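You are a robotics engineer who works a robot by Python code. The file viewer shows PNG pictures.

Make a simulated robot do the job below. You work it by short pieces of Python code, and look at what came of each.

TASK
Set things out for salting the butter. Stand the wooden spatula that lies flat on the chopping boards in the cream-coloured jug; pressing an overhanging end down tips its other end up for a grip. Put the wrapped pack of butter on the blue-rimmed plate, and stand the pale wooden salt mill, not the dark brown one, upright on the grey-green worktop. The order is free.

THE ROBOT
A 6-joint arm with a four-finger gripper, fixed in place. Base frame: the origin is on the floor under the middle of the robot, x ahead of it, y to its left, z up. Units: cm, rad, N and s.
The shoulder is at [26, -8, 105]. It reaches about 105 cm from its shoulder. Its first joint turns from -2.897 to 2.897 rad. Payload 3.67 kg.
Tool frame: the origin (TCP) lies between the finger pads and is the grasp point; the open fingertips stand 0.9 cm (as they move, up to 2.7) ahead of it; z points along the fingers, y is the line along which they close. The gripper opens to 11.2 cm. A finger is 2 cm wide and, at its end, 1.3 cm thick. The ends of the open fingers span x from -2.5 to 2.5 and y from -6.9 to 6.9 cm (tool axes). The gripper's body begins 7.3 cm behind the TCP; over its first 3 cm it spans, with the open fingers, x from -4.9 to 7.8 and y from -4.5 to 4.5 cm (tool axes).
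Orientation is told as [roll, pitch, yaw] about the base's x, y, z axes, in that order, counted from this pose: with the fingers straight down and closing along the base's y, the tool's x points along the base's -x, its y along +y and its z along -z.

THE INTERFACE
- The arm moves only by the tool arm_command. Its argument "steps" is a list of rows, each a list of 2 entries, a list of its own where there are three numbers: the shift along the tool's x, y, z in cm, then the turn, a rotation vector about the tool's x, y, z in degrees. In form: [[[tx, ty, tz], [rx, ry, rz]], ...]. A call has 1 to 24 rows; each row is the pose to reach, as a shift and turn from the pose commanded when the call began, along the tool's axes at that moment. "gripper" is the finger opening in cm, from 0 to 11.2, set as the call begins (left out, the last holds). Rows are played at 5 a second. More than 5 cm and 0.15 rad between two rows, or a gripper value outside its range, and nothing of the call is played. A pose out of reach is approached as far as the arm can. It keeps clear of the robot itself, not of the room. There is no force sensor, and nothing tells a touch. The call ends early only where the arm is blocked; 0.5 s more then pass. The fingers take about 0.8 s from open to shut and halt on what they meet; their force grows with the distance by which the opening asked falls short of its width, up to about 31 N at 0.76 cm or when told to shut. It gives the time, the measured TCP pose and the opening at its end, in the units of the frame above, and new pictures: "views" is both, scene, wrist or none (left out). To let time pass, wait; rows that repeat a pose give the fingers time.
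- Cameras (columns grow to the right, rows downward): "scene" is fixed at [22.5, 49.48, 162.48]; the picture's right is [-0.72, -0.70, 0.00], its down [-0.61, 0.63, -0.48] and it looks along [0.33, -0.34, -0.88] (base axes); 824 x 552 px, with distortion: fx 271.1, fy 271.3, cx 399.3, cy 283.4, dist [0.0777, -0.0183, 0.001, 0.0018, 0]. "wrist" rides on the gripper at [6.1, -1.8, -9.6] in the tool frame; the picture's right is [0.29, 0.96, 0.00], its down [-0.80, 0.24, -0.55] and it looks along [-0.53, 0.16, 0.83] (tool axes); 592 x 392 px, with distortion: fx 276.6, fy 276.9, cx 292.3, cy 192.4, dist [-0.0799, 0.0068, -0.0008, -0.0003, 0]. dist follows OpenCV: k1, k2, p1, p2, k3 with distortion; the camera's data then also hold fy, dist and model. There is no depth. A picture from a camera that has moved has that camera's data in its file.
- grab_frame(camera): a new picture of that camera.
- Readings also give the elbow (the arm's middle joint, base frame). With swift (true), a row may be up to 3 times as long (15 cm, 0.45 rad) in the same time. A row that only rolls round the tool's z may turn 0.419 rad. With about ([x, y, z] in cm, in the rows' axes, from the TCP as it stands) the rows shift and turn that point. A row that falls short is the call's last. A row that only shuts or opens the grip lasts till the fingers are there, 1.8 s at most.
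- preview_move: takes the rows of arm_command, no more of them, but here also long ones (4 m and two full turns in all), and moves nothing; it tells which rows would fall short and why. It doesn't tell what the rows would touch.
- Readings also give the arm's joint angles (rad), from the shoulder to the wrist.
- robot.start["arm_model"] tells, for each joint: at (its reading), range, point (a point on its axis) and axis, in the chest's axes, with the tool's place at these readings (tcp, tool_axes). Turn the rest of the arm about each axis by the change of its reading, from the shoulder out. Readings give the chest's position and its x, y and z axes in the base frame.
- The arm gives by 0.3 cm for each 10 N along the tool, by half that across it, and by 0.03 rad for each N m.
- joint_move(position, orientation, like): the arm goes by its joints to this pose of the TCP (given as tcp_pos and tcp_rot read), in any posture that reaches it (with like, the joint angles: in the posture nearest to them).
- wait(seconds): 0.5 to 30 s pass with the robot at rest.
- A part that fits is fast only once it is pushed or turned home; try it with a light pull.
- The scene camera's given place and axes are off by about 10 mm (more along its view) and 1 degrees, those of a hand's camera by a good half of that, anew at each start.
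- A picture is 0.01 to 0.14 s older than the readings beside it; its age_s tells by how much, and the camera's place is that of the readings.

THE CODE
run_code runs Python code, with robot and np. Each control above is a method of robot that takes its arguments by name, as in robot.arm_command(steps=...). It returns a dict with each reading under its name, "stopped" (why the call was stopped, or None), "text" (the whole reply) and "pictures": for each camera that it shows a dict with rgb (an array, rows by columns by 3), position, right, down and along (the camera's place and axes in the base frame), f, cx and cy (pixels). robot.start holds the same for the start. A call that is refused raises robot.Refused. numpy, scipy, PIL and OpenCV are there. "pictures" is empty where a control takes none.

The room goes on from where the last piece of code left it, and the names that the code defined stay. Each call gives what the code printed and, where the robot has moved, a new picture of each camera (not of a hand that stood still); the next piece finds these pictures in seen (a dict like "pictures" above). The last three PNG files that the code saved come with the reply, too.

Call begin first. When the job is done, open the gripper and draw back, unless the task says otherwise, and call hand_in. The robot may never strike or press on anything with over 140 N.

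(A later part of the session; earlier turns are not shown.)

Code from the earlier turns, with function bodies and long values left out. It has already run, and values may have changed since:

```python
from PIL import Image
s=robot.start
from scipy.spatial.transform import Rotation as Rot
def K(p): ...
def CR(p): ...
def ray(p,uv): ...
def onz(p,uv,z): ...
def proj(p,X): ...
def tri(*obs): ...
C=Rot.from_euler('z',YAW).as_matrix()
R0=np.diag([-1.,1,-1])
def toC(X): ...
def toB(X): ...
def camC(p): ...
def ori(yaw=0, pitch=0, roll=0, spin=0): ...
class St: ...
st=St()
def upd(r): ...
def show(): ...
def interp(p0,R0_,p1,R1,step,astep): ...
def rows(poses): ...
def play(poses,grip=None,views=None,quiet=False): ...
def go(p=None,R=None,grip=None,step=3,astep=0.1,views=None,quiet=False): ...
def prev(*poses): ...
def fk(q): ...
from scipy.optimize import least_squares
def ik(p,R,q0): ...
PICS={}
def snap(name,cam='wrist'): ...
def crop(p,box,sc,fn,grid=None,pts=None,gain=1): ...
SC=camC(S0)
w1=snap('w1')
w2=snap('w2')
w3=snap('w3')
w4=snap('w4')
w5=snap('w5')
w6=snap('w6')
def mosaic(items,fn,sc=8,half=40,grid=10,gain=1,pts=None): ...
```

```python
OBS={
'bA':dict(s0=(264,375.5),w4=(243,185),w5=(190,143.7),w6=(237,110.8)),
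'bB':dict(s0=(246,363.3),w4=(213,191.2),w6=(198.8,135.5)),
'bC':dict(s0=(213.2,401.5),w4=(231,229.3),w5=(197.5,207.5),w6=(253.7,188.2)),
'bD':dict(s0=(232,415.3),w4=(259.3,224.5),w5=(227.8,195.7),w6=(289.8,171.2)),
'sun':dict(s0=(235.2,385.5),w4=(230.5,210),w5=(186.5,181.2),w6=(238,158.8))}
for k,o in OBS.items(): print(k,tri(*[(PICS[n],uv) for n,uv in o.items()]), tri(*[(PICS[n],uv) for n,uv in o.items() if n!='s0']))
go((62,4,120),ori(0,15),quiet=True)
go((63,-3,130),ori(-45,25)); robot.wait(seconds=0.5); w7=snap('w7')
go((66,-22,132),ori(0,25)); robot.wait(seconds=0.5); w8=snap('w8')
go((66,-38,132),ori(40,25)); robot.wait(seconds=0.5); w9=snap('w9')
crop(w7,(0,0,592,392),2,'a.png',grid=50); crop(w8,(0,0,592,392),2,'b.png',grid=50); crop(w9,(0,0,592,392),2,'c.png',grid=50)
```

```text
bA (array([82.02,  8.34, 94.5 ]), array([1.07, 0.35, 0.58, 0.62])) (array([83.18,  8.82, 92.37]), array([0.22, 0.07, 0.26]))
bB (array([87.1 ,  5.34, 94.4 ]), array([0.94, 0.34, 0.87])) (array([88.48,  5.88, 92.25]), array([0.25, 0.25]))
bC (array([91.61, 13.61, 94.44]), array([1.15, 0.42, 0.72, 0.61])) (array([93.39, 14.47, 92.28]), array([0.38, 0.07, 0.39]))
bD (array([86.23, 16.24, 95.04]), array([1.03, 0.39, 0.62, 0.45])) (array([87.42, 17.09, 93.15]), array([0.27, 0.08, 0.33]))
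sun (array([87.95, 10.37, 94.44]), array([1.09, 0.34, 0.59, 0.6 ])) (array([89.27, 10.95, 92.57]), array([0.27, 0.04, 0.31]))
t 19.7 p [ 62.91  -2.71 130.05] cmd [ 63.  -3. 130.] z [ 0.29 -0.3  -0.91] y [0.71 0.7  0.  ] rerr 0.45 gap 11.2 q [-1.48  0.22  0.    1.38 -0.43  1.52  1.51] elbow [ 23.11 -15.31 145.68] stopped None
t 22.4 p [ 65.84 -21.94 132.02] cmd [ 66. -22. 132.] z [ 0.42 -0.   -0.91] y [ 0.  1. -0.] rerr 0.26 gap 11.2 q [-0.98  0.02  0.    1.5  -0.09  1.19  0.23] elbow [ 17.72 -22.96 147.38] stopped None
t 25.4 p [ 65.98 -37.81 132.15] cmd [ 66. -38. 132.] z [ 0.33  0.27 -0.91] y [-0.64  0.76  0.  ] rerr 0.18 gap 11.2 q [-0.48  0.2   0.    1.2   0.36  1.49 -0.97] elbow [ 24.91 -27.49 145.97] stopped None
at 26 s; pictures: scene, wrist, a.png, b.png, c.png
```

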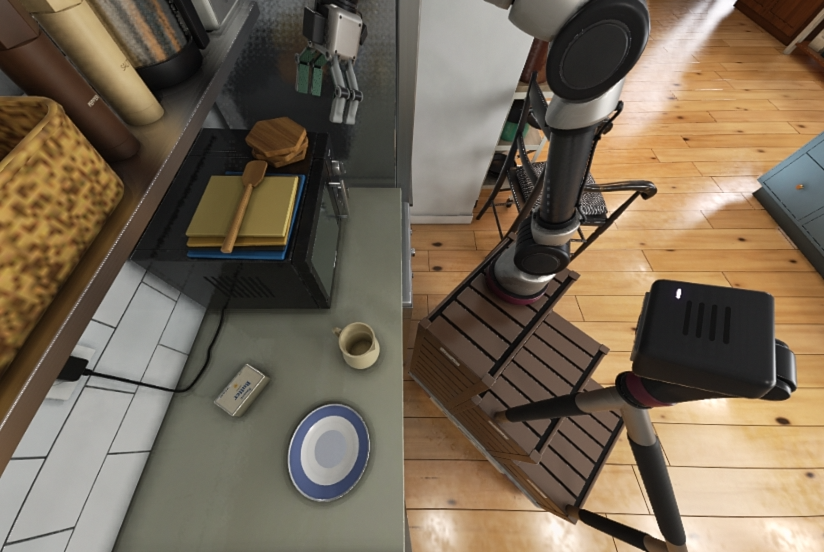

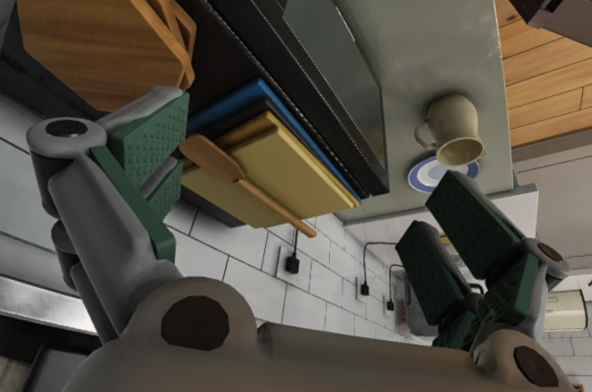

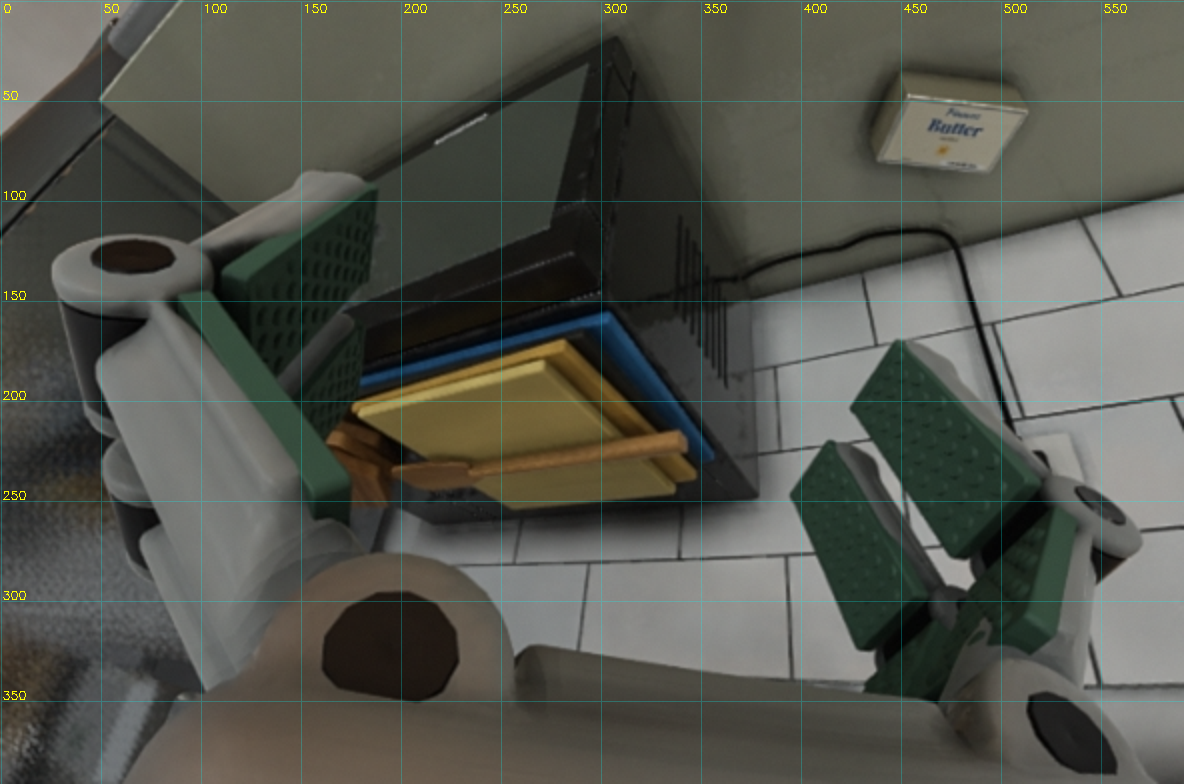

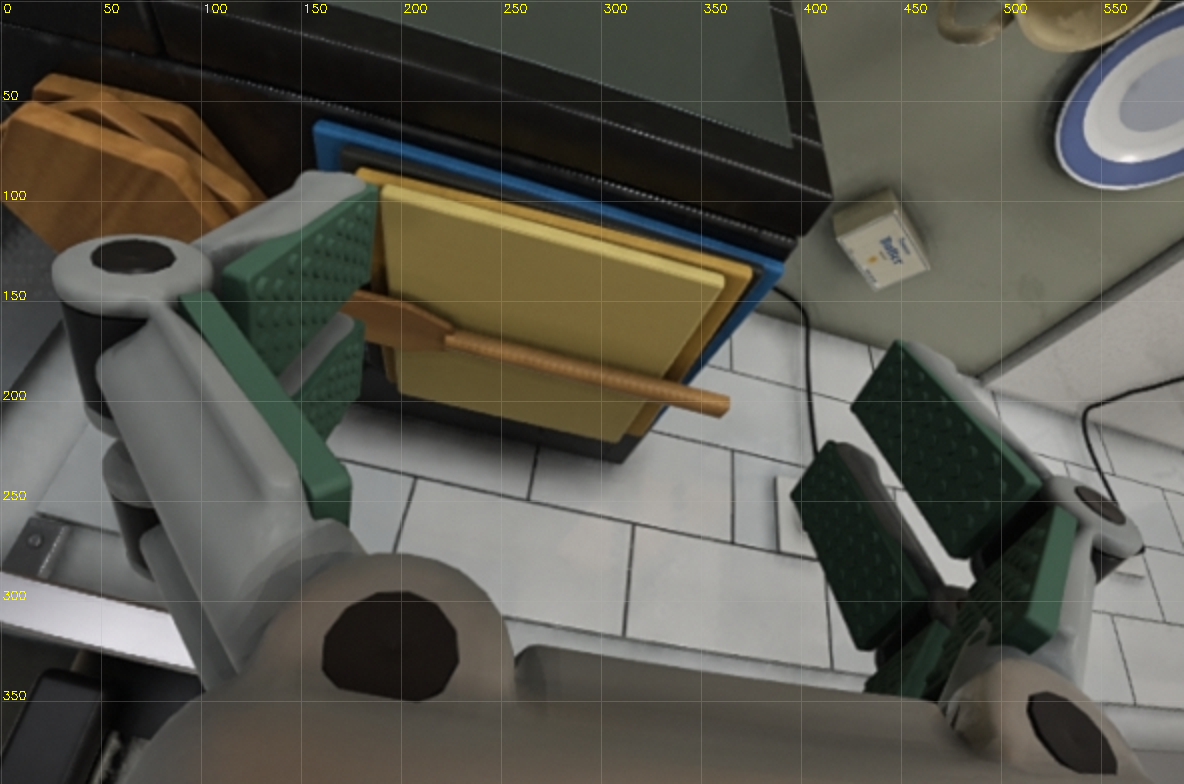

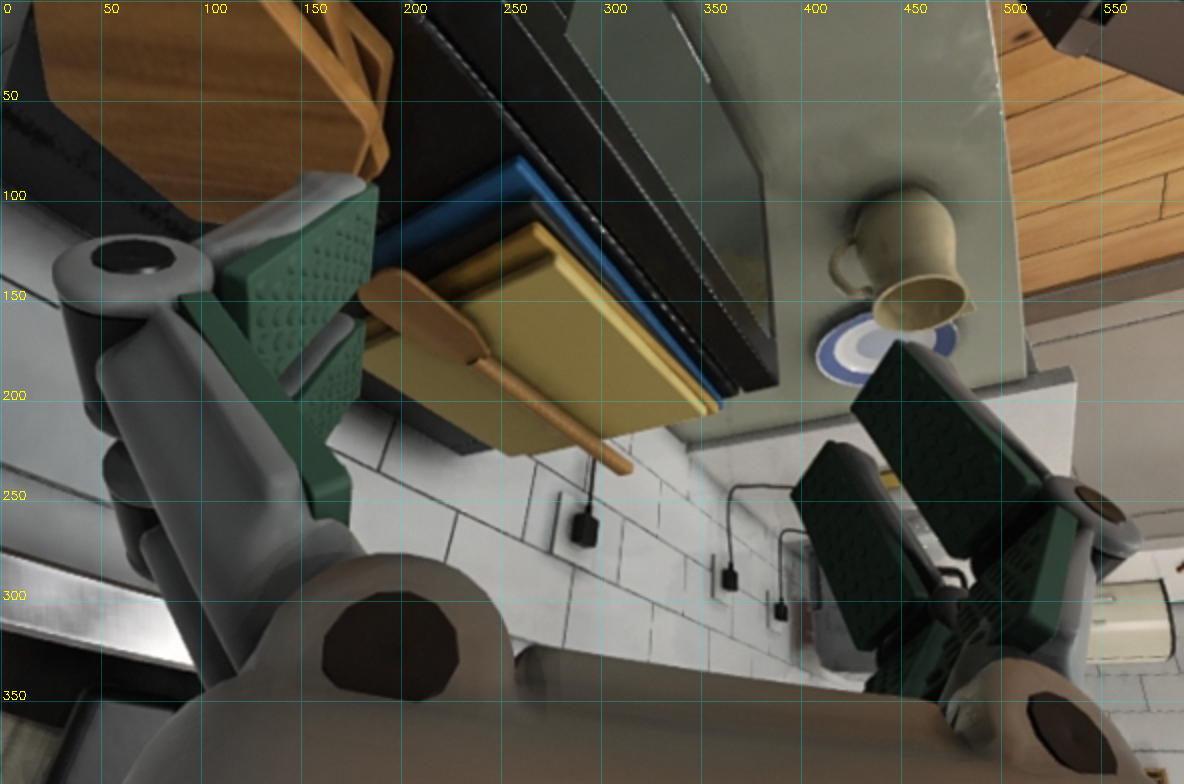

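```python
crop(w7,(160,130,400,290),5,'a.png',grid=10); crop(w8,(150,50,400,260),5,'b.png',grid=10); crop(w9,(160,70,380,280),5,'c.png',grid=10)
```

```text
at 26 s; pictures: a.png, b.png, c.png
```

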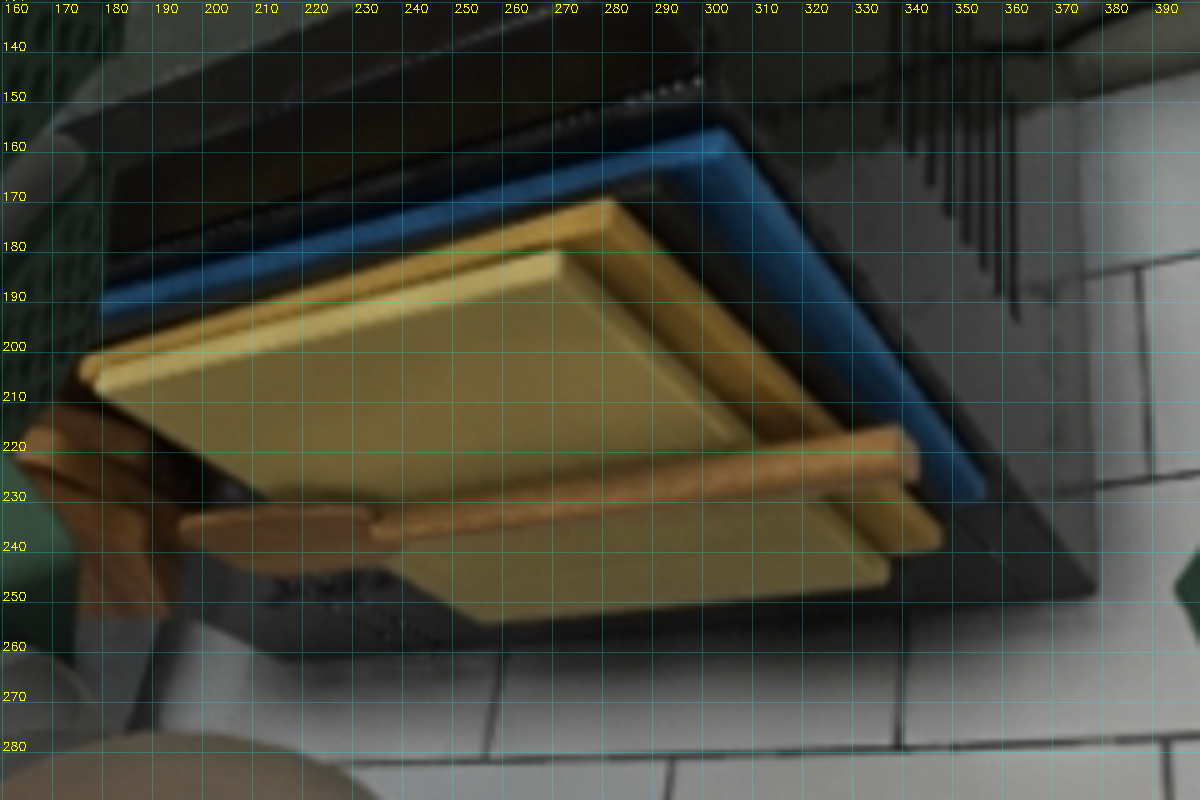

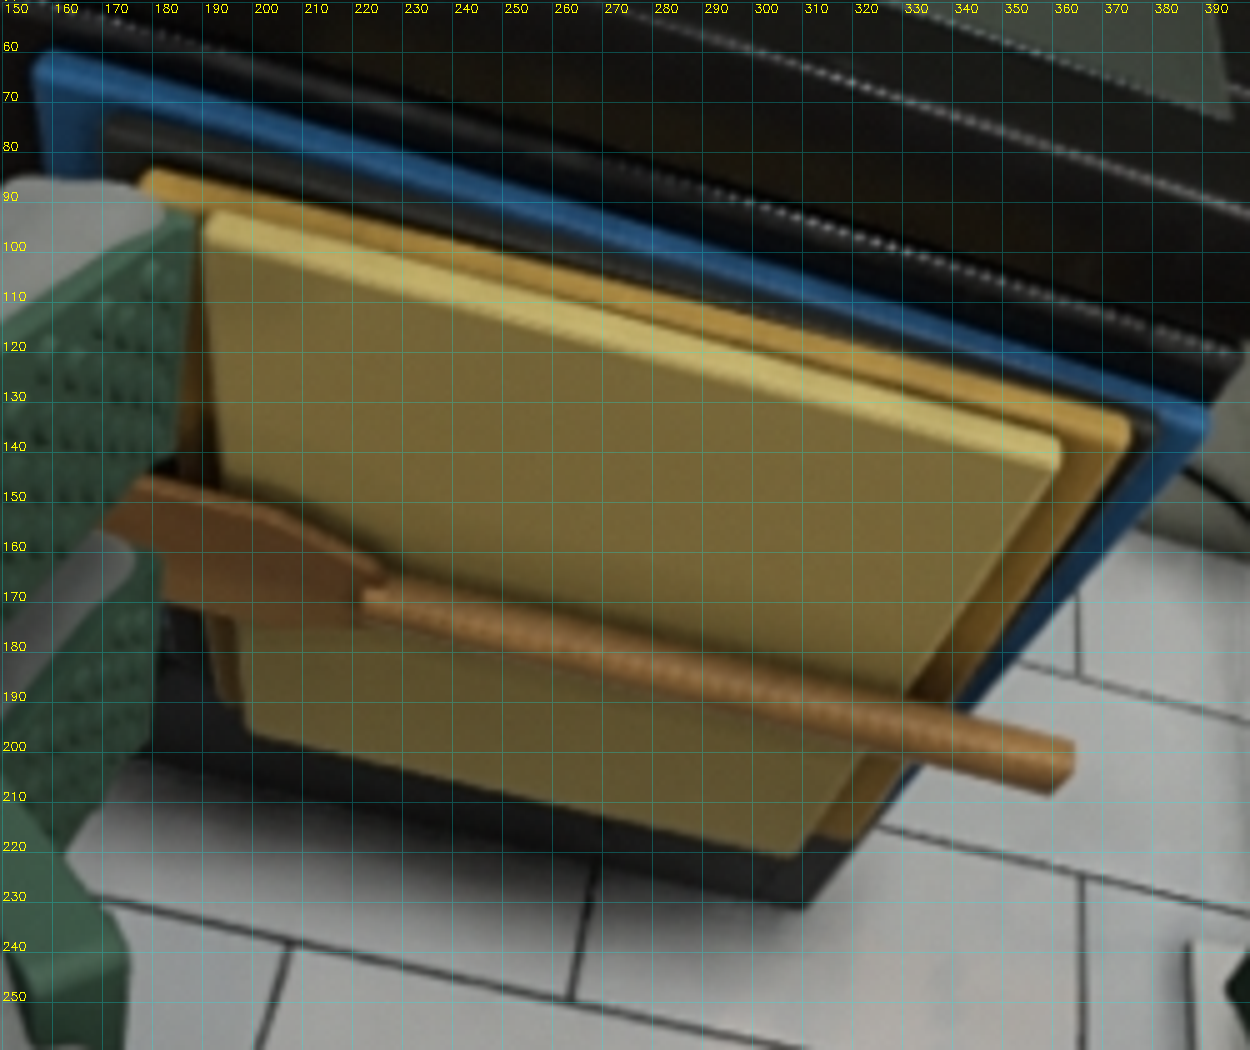

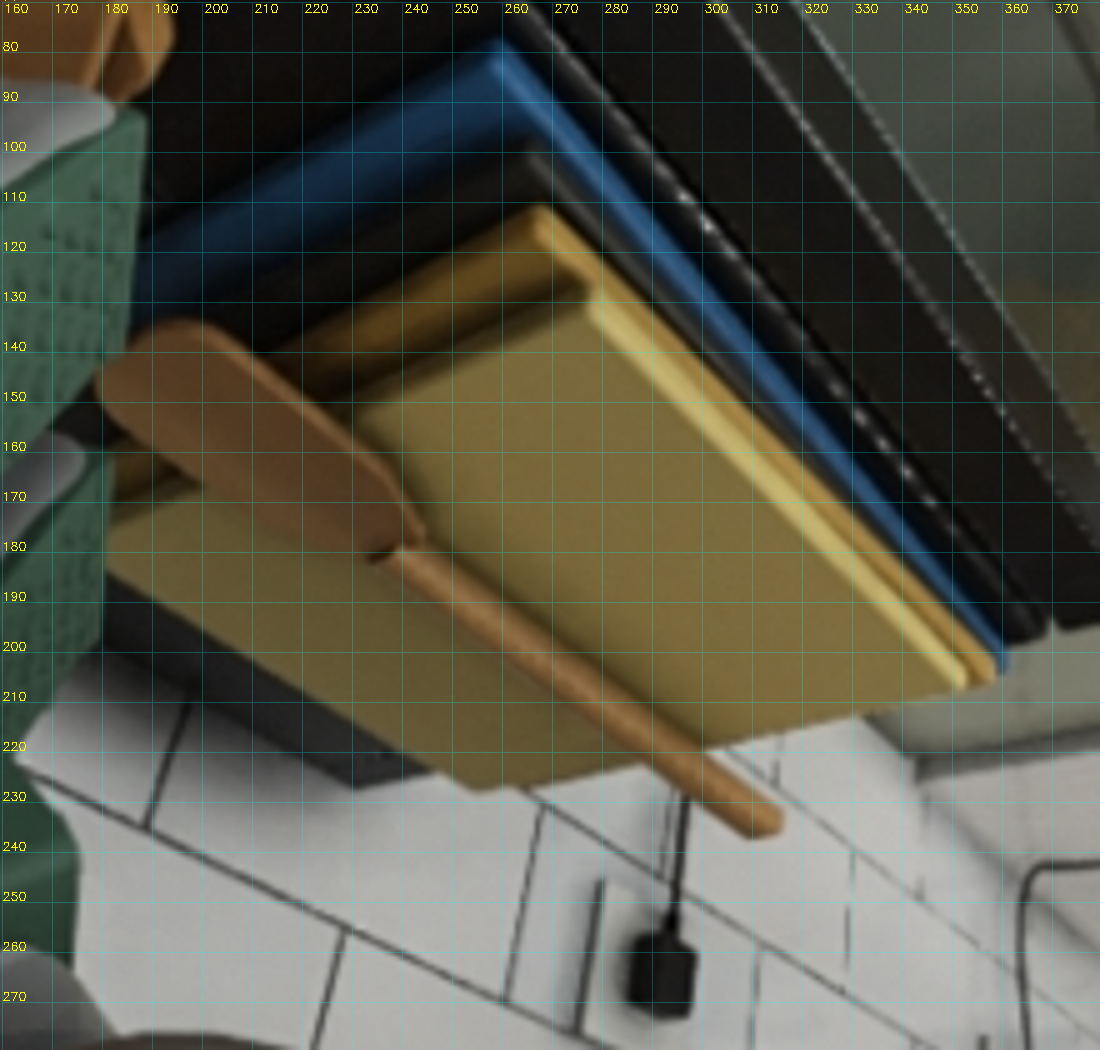

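```python
crop(SC,(175,140,325,270),8,'a.png',grid=10); crop(w1,(210,140,410,290),6,'b.png',grid=10); crop(w2,(220,0,460,150),5,'c.png',grid=10)
```

```text
at 26 s; pictures: a.png, b.png, c.png
```

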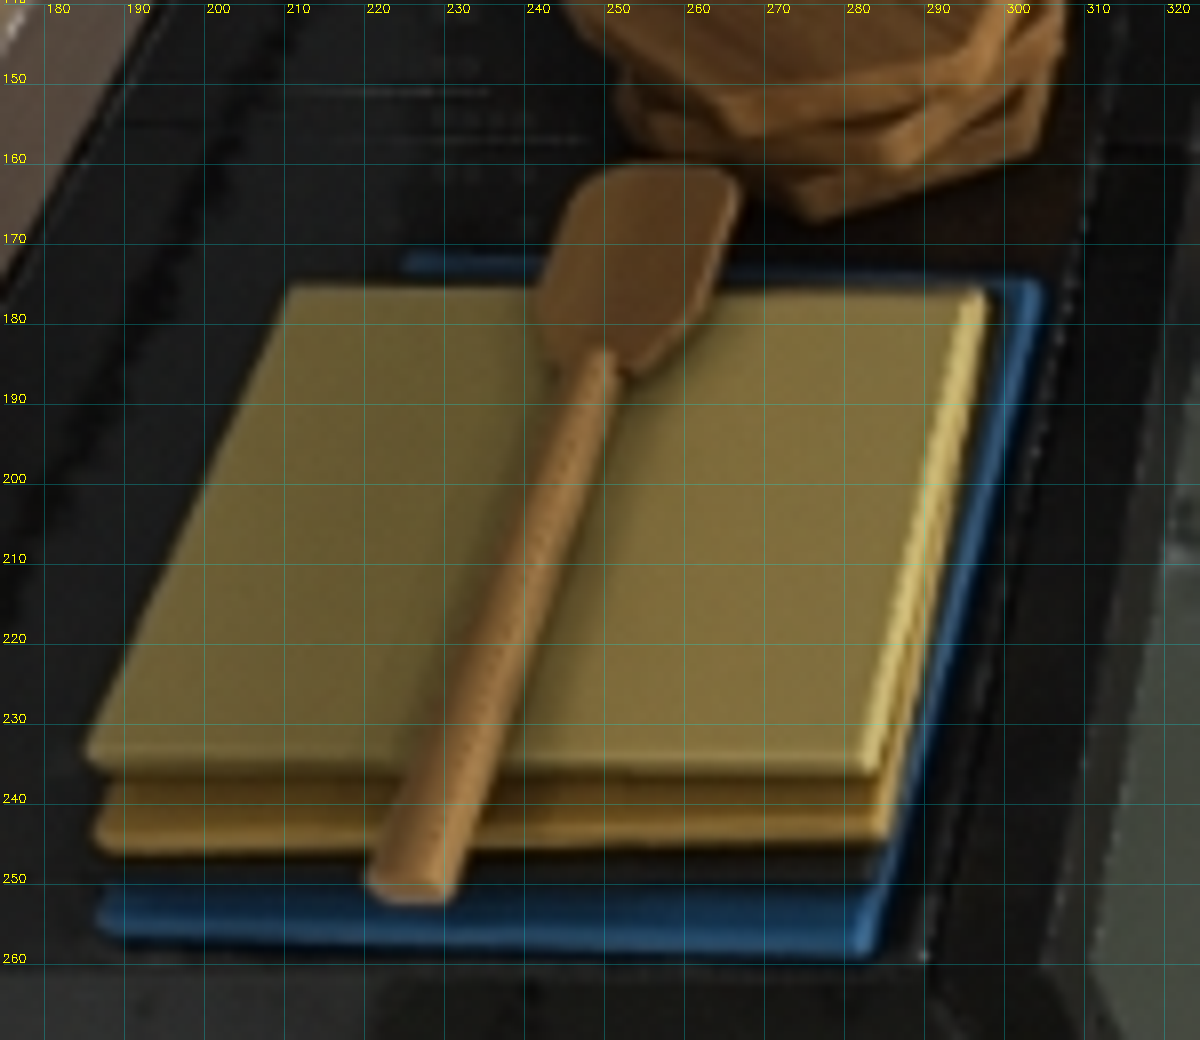

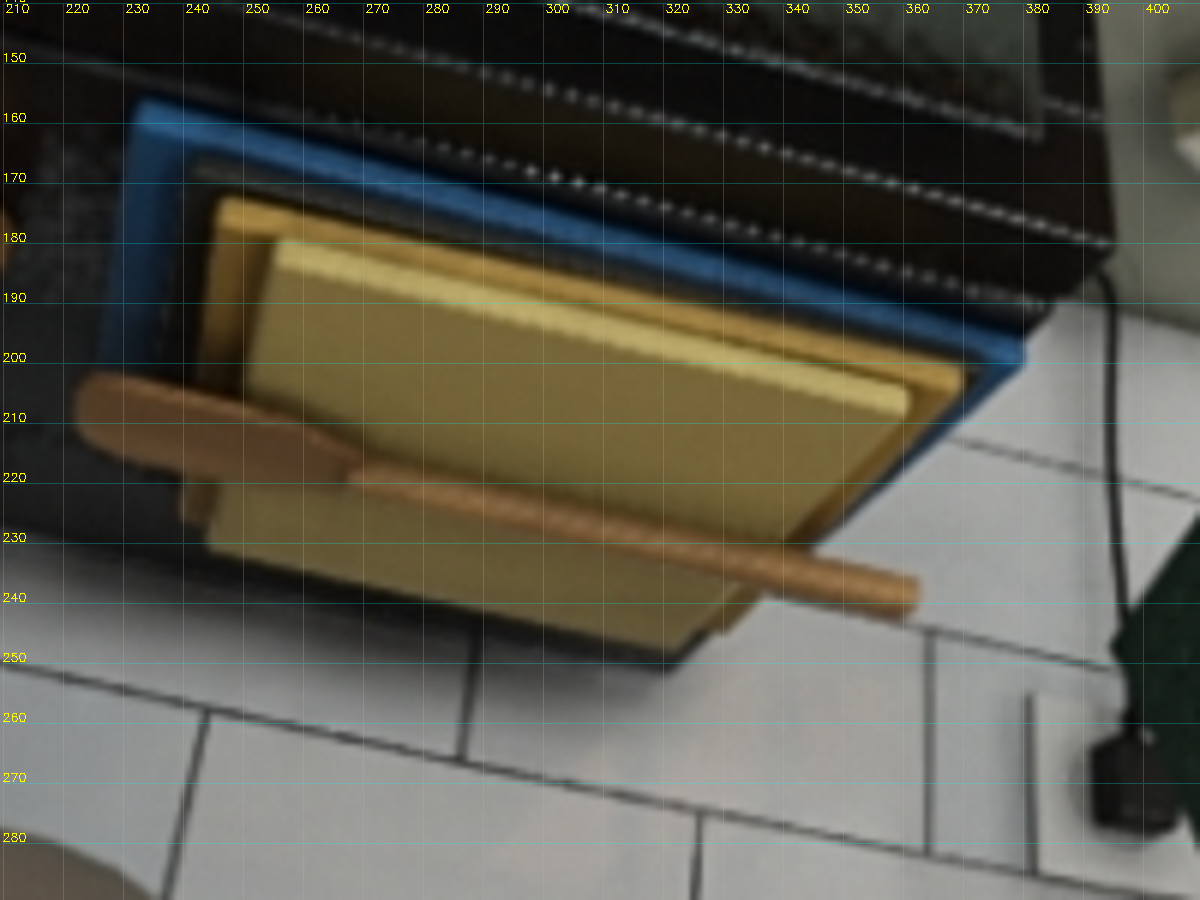

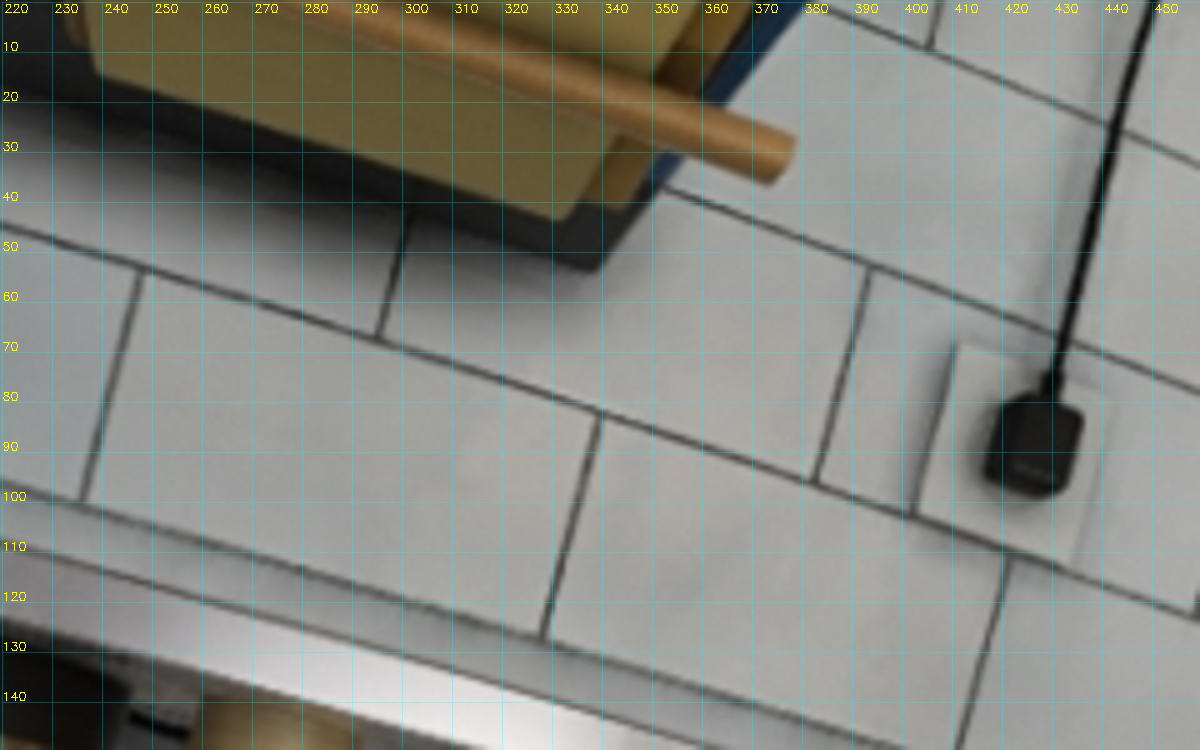

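```python
OBS.update({
'T1':dict(w1=(244,257.5),w2=(248,53),w8=(207.7,238)),
'T2':dict(w1=(286.5,266.3),w2=(295,67.3),w8=(263.5,249.7),w9=(188.5,235.5),w7=(256.5,281.5)),
'T3':dict(w1=(326.2,274.5),w2=(339.5,82),w8=(315.7,262),w9=(228.5,255.5),w7=(293.8,281)),
'T4':dict(w1=(364,282.2),w2=(382.5,96.2),w8=(365.7,272),w9=(260.5,270),w7=(339.3,279.2)),
'T5':dict(w1=(364.3,244.3),w2=(393.8,52.7),w8=(365.8,224.5),w9=(268.2,230.3)),
'tA':dict(s0=(282.3,233.3),w1=(360.3,208.5),w7=(271,184.7),w8=(360.7,143.3),w9=(351.5,207.5)),
'tB':dict(s0=(294.5,176),w1=(255.3,183.5),w7=(179,208.5),w8=(190.7,97),w9=(277,132.5)),
'tC':dict(s0=(210.5,175.3),w1=(244,231),w2=(239,14.3),w7=(255,254.3),w8=(199,196)),
'tD':dict(s0=(185.3,232.7),w1=(322,248.3),w2=(332.5,43.7),w7=(335.5,246.5),w8=(308.3,221.3),w9=(254.5,228)),
'mwb':dict(w1=(321.3,251.3),w2=(339,54),w7=(379,249),w8=(311,231.5),w9=(230.5,227.5)),
'cc':dict(s0=(401,188),w0=(325,128),w7=(49.5,50)),
})
OBS['sun'].update(w7=(470.7,74.7),w8=(436,129))
PICS['w0']['tp']=toC(s['tcp_pos']);PICS['w0']['tR']=C.T@Rot.from_euler('xyz',s['tcp_rot']).as_matrix()@R0
def corr(p,x):
    q=dict(p); R=CR(p); q['position']=p['position']+R@x[:3]; R2=R@Rot.from_rotvec(x[3:6],degrees=True).as_matrix()
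    q['right'],q['down'],q['along']=R2.T; return q
CAL=np.zeros(12)
def cam(n):
    p=PICS[n] if isinstance(n,str) else n
    return corr(p,CAL[6:] if p['rgb'].shape[1]>700 else CAL[:6])
def bundle(verbose=True):
    global CAL,PTS
    names=list(OBS); X0=np.array([tri(*[(cam(n),uv) for n,uv in OBS[k].items()])[0] for k in names])
    vs=sorted({n for o in OBS.values() for n in o})
    def f(x,det=False):
        X=x[12+3*len(vs):].reshape(-1,3); res=[];lab=[]
        for j,n in enumerate(vs):
            p=corr(PICS[n],x[6:12] if n[0]=='s' else x[:6]); p=corr(p,np.r_[0,0,0,x[12+3*j:15+3*j]])
            ii=[i for i,k in enumerate(names) if n in OBS[k]]
            e=proj(p,X[ii])-np.array([OBS[names[i]][n] for i in ii]); res.append(e.ravel()/0.6); lab+=[(n,names[i],e[m]) for m,i in enumerate(ii)]
        if det: return lab
        return np.r_[np.concatenate(res),x[:3]/0.5,x[3:6]/0.5,x[6:9]/1.2,x[9:12]/1.0,x[12:12+3*len(vs)]/0.08]
    r=least_squares(f,np.r_[CAL,np.zeros(3*len(vs)),X0.ravel()],loss='soft_l1',f_scale=2)
    CAL=r.x[:12]; PTS=dict(zip(names,r.x[12+3*len(vs):].reshape(-1,3)))
    cov=np.linalg.inv(r.jac.T@r.jac)
    print('CAL',CAL,'\nsd',np.sqrt(np.diag(cov))[:12]); lab=f(r.x,True)
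    print('rms',np.sqrt(np.mean([l[2]**2 for l in lab])),[l for l in lab if np.linalg.norm(l[2])>1.5])
    if verbose:
        for k in names: print(k,PTS[k])
bundle()
```

```text
CAL [-0.44 -0.39 -0.19 -0.29 -0.79 -0.39  0.22  1.11 -1.51  0.71 -0.11 -0.45] 
sd [0.15 0.21 0.12 0.16 0.18 0.1  0.39 0.46 0.28 0.3  0.33 0.22]
rms 9.481880570060946 [('w2', 'T3', array([-3.63, -1.17])), ('w2', 'T4', array([-15.32, -10.04])), ('w7', 'T2', array([71.29, -0.67])), ('w7', 'T3', array([70.45, -0.06])), ('w7', 'T4', array([3.55, 2.8 ])), ('w8', 'T2', array([-1.68, -0.22])), ('w8', 'T3', array([-1.26, -1.28])), ('w8', 'T4', array([ 0.01, -7.27])), ('w9', 'T2', array([4.02, 0.9 ])), ('w9', 'T3', array([11.71,  3.13])), ('w9', 'T4', array([46.26, 11.79]))]
bA [83.77  7.89 92.22]
bB [89.04  4.89 92.26]
bC [93.87 13.54 92.45]
bD [88.55 16.45 92.46]
sun [90.04 10.05 92.3 ]
T1 [105.23 -29.89 121.14]
T2 [102.89 -20.04 121.84]
T3 [ 98.61 -11.54 123.26]
T4 [ 84.51  -9.57 127.43]
T5 [104.54   0.77 110.98]
tA [ 74.82 -15.06 118.93]
tB [ 75.06 -31.81 119.18]
tC [ 94.03 -31.64 119.09]
tD [ 93.37 -14.73 119.12]
mwb [105.01 -10.88 115.3 ]
cc [ 50.24 -62.46  89.28]
at 26 s; pictures: none, as the robot has not moved
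```

```python
for k in('T2','T3','T4'):
    OBS[k].pop('w7');OBS[k].pop('w9')
OBS['T4'].pop('w8');OBS['T5'].pop('w9')
bundle()
P=np.array(list(PTS.values()))
crop(cam('w7'),(200,200,460,350),4,'a.png',grid=10,pts=P);crop(cam('w9'),(160,180,420,330),4,'b.png',grid=10,pts=P);crop(cam('w8'),(200,180,460,340),4,'c.png',grid=10,pts=P)
```

```text
CAL [-0.64 -0.01 -0.13 -0.17 -0.54 -0.19 -0.05  0.68 -1.67  0.5  -0.04 -0.64] 
sd [0.14 0.2  0.12 0.17 0.17 0.1  0.39 0.45 0.27 0.29 0.33 0.21]
rms 0.2994106192238821 []
bA [83.75  8.01 92.71]
bB [89.    5.02 92.68]
bC [93.86 13.61 92.78]
bD [88.55 16.49 92.86]
sun [89.96 10.14 92.8 ]
T1 [106.05 -29.74 121.07]
T2 [105.02 -19.37 121.3 ]
T3 [105.69  -8.97 121.14]
T4 [105.95   1.71 120.94]
T5 [105.57   1.5  110.68]
tA [ 75.   -15.05 119.2 ]
tB [ 75.3  -31.76 119.36]
tC [ 94.05 -31.46 119.33]
tD [ 93.53 -14.67 119.33]
mwb [105.26 -10.78 115.46]
cc [ 50.52 -62.5   89.24]
at 26 s; pictures: a.png, b.png, c.png
```

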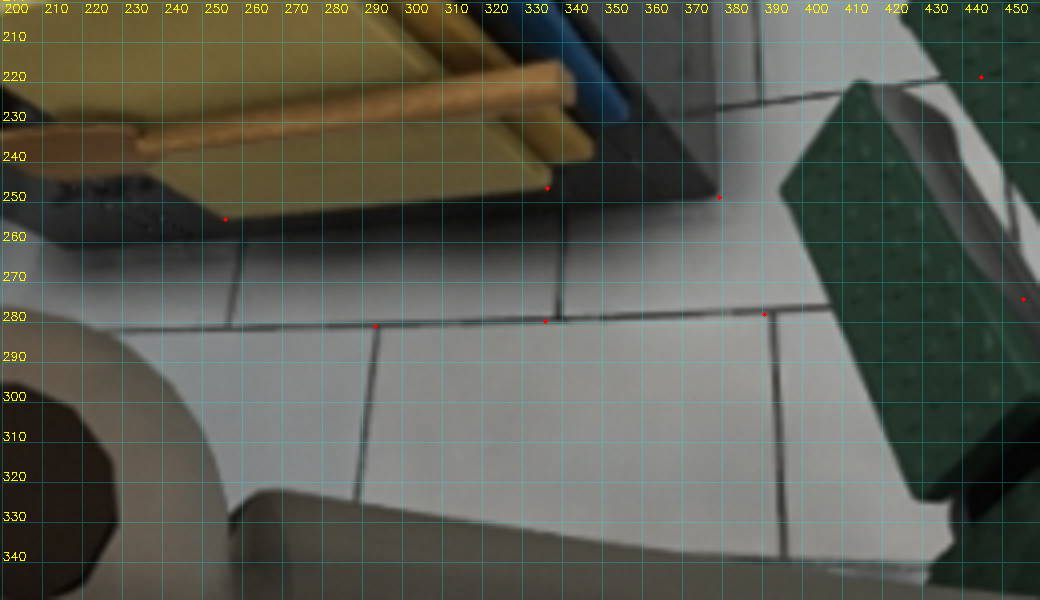

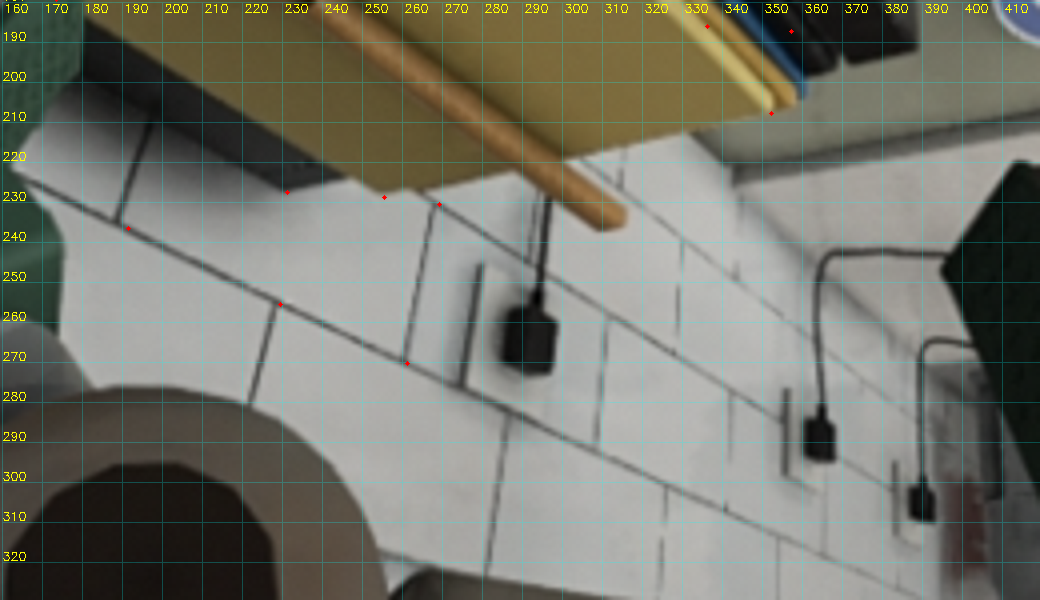

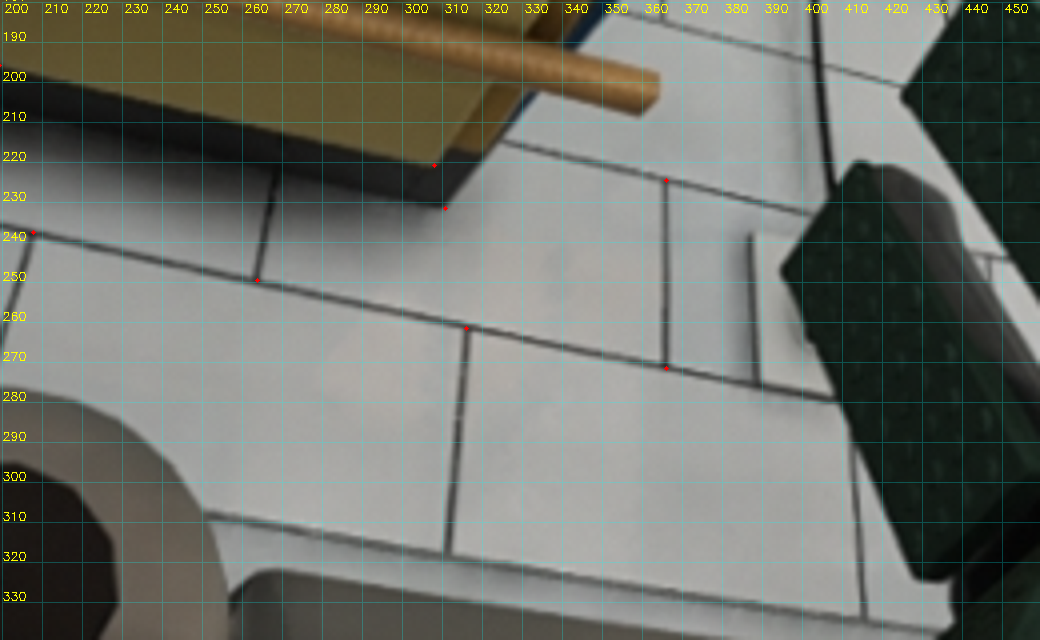

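```python
OBS['T1'].update(w7=(293.8,281));OBS['T2'].update(w7=(339.3,279.2),w9=(188.5,235.5));OBS['T3'].update(w7=(392.7,277.7),w9=(228.5,255.5))
OBS['T4'].update(w9=(260.5,270),w8=(365.7,271.5));OBS['T5'].update(w9=(268.2,230.3))
bundle()
p=cam('w6'); ft=np.array([[x,y,0.9] for y in(-5.6,5.6) for x in(2.5,.5,-.5,-2.5)])
FT=ft@p['tR'].T+p['tp']; print(proj(p,FT),proj(PICS['w6'],FT))
mosaic([(p,(170,115)),(p,(170,180)),(p,(440,190)),(p,(410,235))],'a.png',sc=7,half=40,pts=FT,gain=1.4)
```

```text
CAL [-0.67  0.02 -0.15 -0.19 -0.49 -0.15 -0.05  0.62 -1.66  0.48 -0.05 -0.66] 
sd [0.13 0.19 0.12 0.16 0.16 0.09 0.39 0.44 0.27 0.28 0.32 0.21]
rms 0.29468793731451887 []
bA [83.73  8.01 92.78]
bB [88.97  5.03 92.74]
bC [93.84 13.61 92.84]
bD [88.52 16.49 92.93]
sun [89.91 10.14 92.89]
T1 [106.35 -29.74 120.98]
T2 [106.33 -19.18 120.87]
T3 [106.26  -8.72 120.97]
T4 [106.25   1.87 120.86]
T5 [106.06   1.77 110.46]
tA [ 74.99 -15.05 119.23]
tB [ 75.31 -31.77 119.38]
tC [ 94.04 -31.44 119.36]
tD [ 93.52 -14.66 119.37]
mwb [105.26 -10.76 115.5 ]
cc [ 50.56 -62.5   89.24]
[[190.98  85.72]
 [186.11 133.18]
 [184.14 153.98]
 [180.93 190.59]
 [446.42 162.54]
 [423.06 197.82]
 [412.48 213.53]
 [393.31 241.61]] [[169.33  86.08]
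 [166.12 134.08]
 [164.92 155.11]
 [163.09 192.1 ]
 [430.65 163.01]
 [408.09 198.77]
 [397.9  214.67]
 [379.49 243.05]]
at 26 s; pictures: t.png, a.png
```

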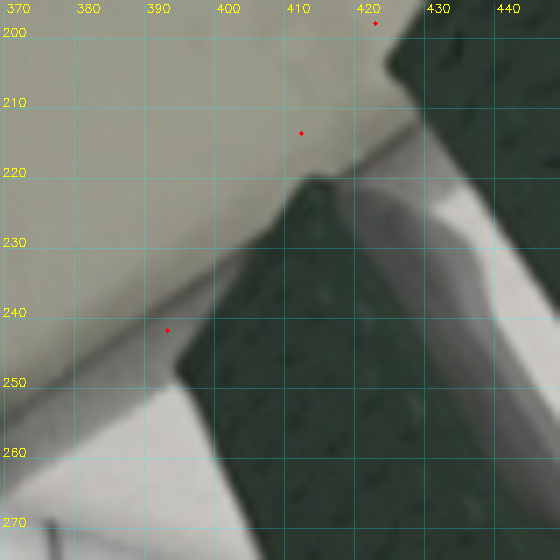

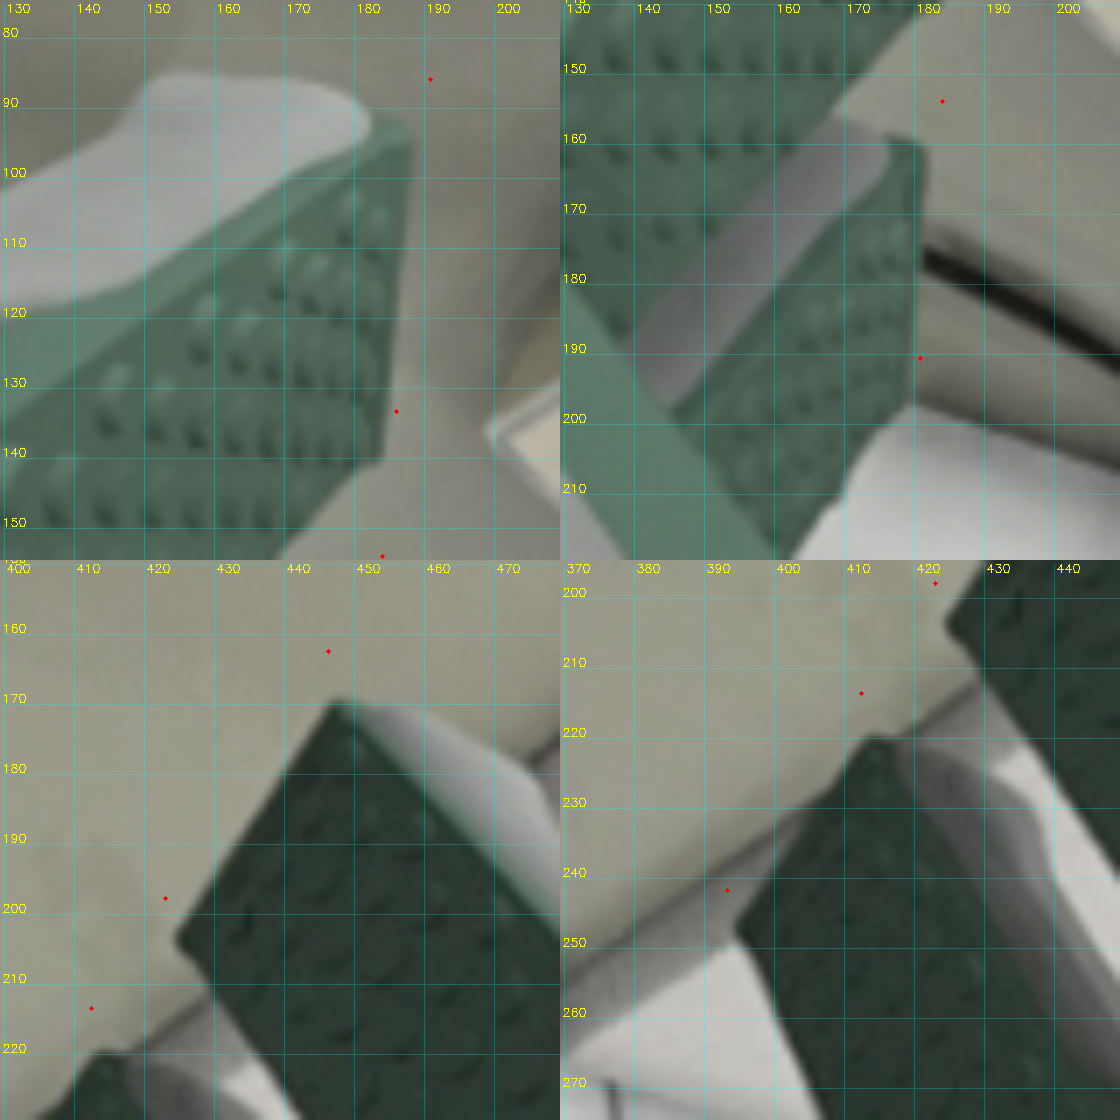

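```python
FO=np.array([(187.5,93),(184,140),(181.5,160.5),(179,197),(447.5,169),(424.3,203.5),(413.5,219.5),(394.5,247.3)])
def bundle(verbose=True):
    global CAL,PTS
    names=list(OBS); X0=np.array([tri(*[(cam(n),uv) for n,uv in OBS[k].items()])[0] for k in names])
    vs=sorted({n for o in OBS.values() for n in o}); n0=15+3*len(vs)
    def f(x,det=False):
        X=x[n0:].reshape(-1,3); res=[];lab=[]
        for j,n in enumerate(vs):
            p=corr(PICS[n],x[6:12] if n[0]=='s' else x[:6]); p=corr(p,np.r_[0,0,0,x[15+3*j:18+3*j]])
            ii=[i for i,k in enumerate(names) if n in OBS[k]]
            e=proj(p,X[ii])-np.array([OBS[names[i]][n] for i in ii]); res.append(e.ravel()/0.5); lab+=[(n,names[i],e[m]) for m,i in enumerate(ii)]
        if det: return lab
        p=corr(PICS['w6'],x[:6]); ft=np.array([[xx,sg*(5.6+x[12]),0.9+x[13]] for sg in(-1,1) for xx in(2.5,.5+x[14],-.5-x[14],-2.5)])
        e=(proj(p,ft@p['tR'].T+p['tp'])-FO).ravel()/1.5
        return np.r_[np.concatenate(res),e,x[:3]/0.5,x[3:6]/0.5,x[6:9]/1.2,x[9:12]/1.0,x[12:15]/0.15,x[15:n0]/0.08]
    r=least_squares(f,np.r_[CAL,np.zeros(n0-12),X0.ravel()],loss='soft_l1',f_scale=2)
    CAL=r.x[:12]; PTS=dict(zip(names,r.x[n0:].reshape(-1,3)))
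    cov=np.linalg.inv(r.jac.T@r.jac)
    print('CAL',CAL,r.x[12:15],'\nsd',np.sqrt(np.diag(cov))[:12]); lab=f(r.x,True)
    print('rms',np.sqrt(np.mean([l[2]**2 for l in lab])),[l for l in lab if np.linalg.norm(l[2])>1.5])
    if verbose:
        for k in names: print(k,PTS[k])
bundle()
def T(**o): return tri(*[(cam(n),uv) for n,uv in o.items()])
print('handle end',T(s0=(226,250.3),w1=(362,239),w2=(376.5,31.8),w7=(341,220.5),w8=(362.3,203),w9=(313,235)))
print('neck',T(s0=(249.5,184),w1=(268,219),w7=(234,235.8),w8=(222.5,169),w9=(237,180)))
print('blade tip',T(s0=(258,160),w1=(222,208),w7=(195.5,235.5),w9=(185,138)))
mosaic([(cam('s0'),(357,345)),(cam('w4'),(315,70)),(cam('w3'),(216,55)),(cam('w9'),(452,130))],'a.png',sc=5,half=60)
```

```text
CAL [-0.64 -0.24 -0.12 -0.24 -0.51 -0.14 -0.02  0.8  -1.47  0.54 -0.02 -0.63] [ 0.03 -0.09  0.  ] 
sd [0.05 0.07 0.09 0.14 0.13 0.08 0.35 0.35 0.21 0.25 0.29 0.19]
rms 0.2886906723706491 []
bA [83.67  7.95 92.52]
bB [88.93  4.97 92.49]
bC [93.77 13.56 92.64]
bD [88.46 16.44 92.7 ]
sun [89.84 10.09 92.69]
T1 [106.31 -29.78 120.77]
T2 [106.3  -19.22 120.66]
T3 [106.24  -8.74 120.76]
T4 [106.14   1.8  120.68]
T5 [105.94   1.7  110.3 ]
tA [ 74.94 -15.07 118.99]
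tB [ 75.25 -31.81 119.14]
tC [ 93.98 -31.47 119.16]
tD [ 93.47 -14.69 119.16]
mwb [105.23 -10.79 115.28]
cc [ 50.45 -62.43  89.11]
handle end (array([ 84.16, -10.17, 119.69]), array([0.13, 0.23, 0.1 , 0.05, 0.06, 0.16]))
neck (array([ 84.2 , -28.13, 120.  ]), array([0.12, 0.23, 0.16, 0.06, 0.17]))
blade tip (array([ 83.9 , -36.32, 119.87]), array([0.47, 0.44, 0.86, 0.2 ]))
at 26 s; pictures: t.png, a.png
```

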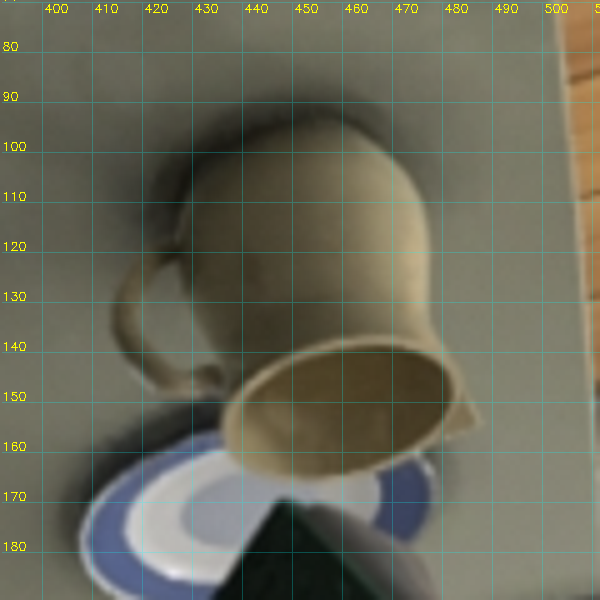

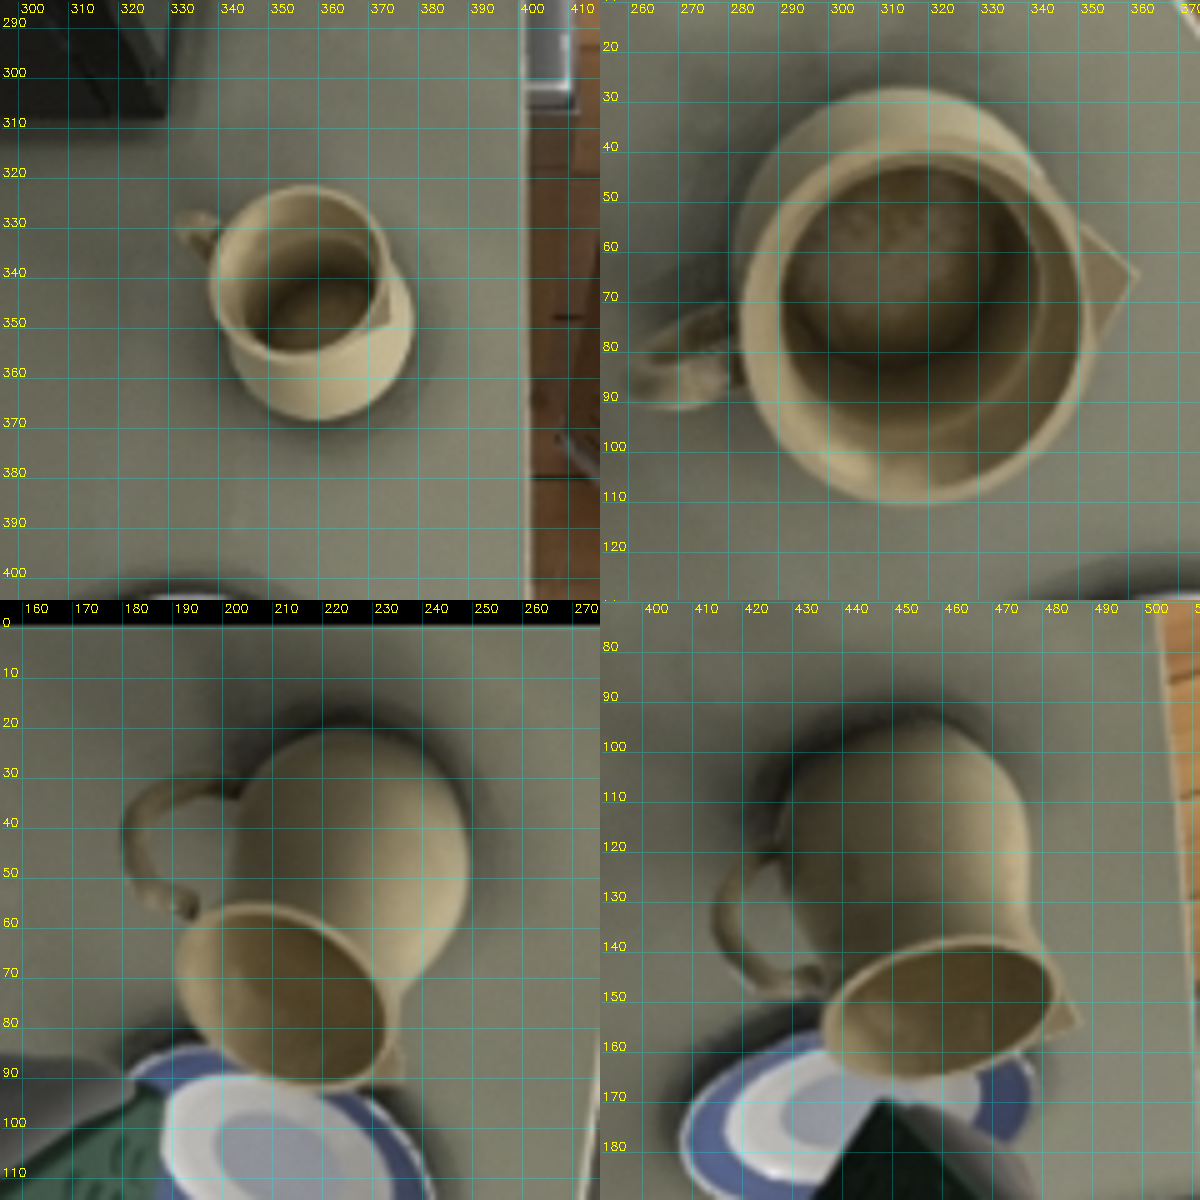

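```python
def fitcirc(obs,x0):
    def f(x):
        return np.array([ (np.linalg.norm(onz(cam(n),uv,x[2])[:2]-x[:2])-x[3])*abs(ray(cam(n),uv)[1][2]) for n,l in obs.items() for uv in l])
    r=least_squares(f,x0); return r.x,np.std(r.fun)
def circ(c,r,n=60):
    t=np.linspace(0,2*np.pi,n);return np.array(c[:3])+r*np.c_[np.cos(t),np.sin(t),0*t]
JUG,e=fitcirc(dict(s0=[(338,341),(357,321.3),(374.5,338),(355,357.3),(343,328),(343,353)],w4=[(282.5,73),(317,110.7),(352.5,72),(317,39.3),(293,98),(342,98)],w3=[(191,69),(206,55),(235,80),(219,93),(226,63),(200,86)],w9=[(436,155),(454,165.3),(466,136.5),(484,146),(448,140),(474,160)]),[60,1,101,4]);print(JUG,e)
print('spout',T(s0=(374.5,349),w4=(362.5,64),w3=(236,91),w9=(488,154.3)))
PL,e=fitcirc(dict(w5=[(291,103),(369,22.5),(433.5,80),(353,163),(310,143),(416,42)],w6=[(368.5,30),(445,110),(390,88),(540,66)],s0=[(288,455),(333,403.5),(370,446),(324,501.5)],w4=[(319,176),(370,128.5),(415,166),(361,213)]),[66,22,91,9]);print(PL,e)
PLi,e=fitcirc(dict(w5=[(332.5,101),(364,70.5),(388,92),(357,125)],w6=[(426.5,22),(457,54),(508.5,8)],s0=[(315,451),(333,430),(346.5,447),(329,468)],w4=[(347,172),(367,153.5),(385,170),(364,188)]),[66,22,89,4]);print(PLi,e)
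print('butter base',T(s0=(269.5,378.5),w4=(247,175.5),w5=(198,132),w6=(244.5,94.5),w7=(450,35)))
print('mw base',T(s0=(329.5,308),w7=(308,18),w4=(206,50)))
crop(cam('w5'),(260,0,460,180),5,'a.png',pts=np.r_[circ(PL,PL[3]),circ(PLi,PLi[3])])
mosaic([(cam('s0'),(357,345)),(cam('w4'),(315,70)),(cam('w3'),(216,55)),(cam('w9'),(452,130))],'b.png',sc=5,half=60,pts=np.r_[circ(JUG,JUG[3]),circ([JUG[0],JUG[1],89],3.5),circ([JUG[0],JUG[1],93.5],5)])
```

```text
[ 60.63   1.42 101.35   4.16] 0.1375036685237841
spout (array([ 56.1 ,   3.85, 101.69]), array([0.13, 0.25, 0.06, 0.11]))
[65.97 23.07 90.53  9.02] 0.10265740754344957
[66.   23.1  89.19  3.64] 0.07478258788358985
butter base (array([83.61,  8.04, 89.11]), array([0.17, 0.13, 0.19, 0.11, 0.1 ]))
mw base (array([ 70.9 , -11.11,  90.6 ]), array([0.08, 0.12, 0.05]))
at 26 s; pictures: a.png, t.png, b.png
```

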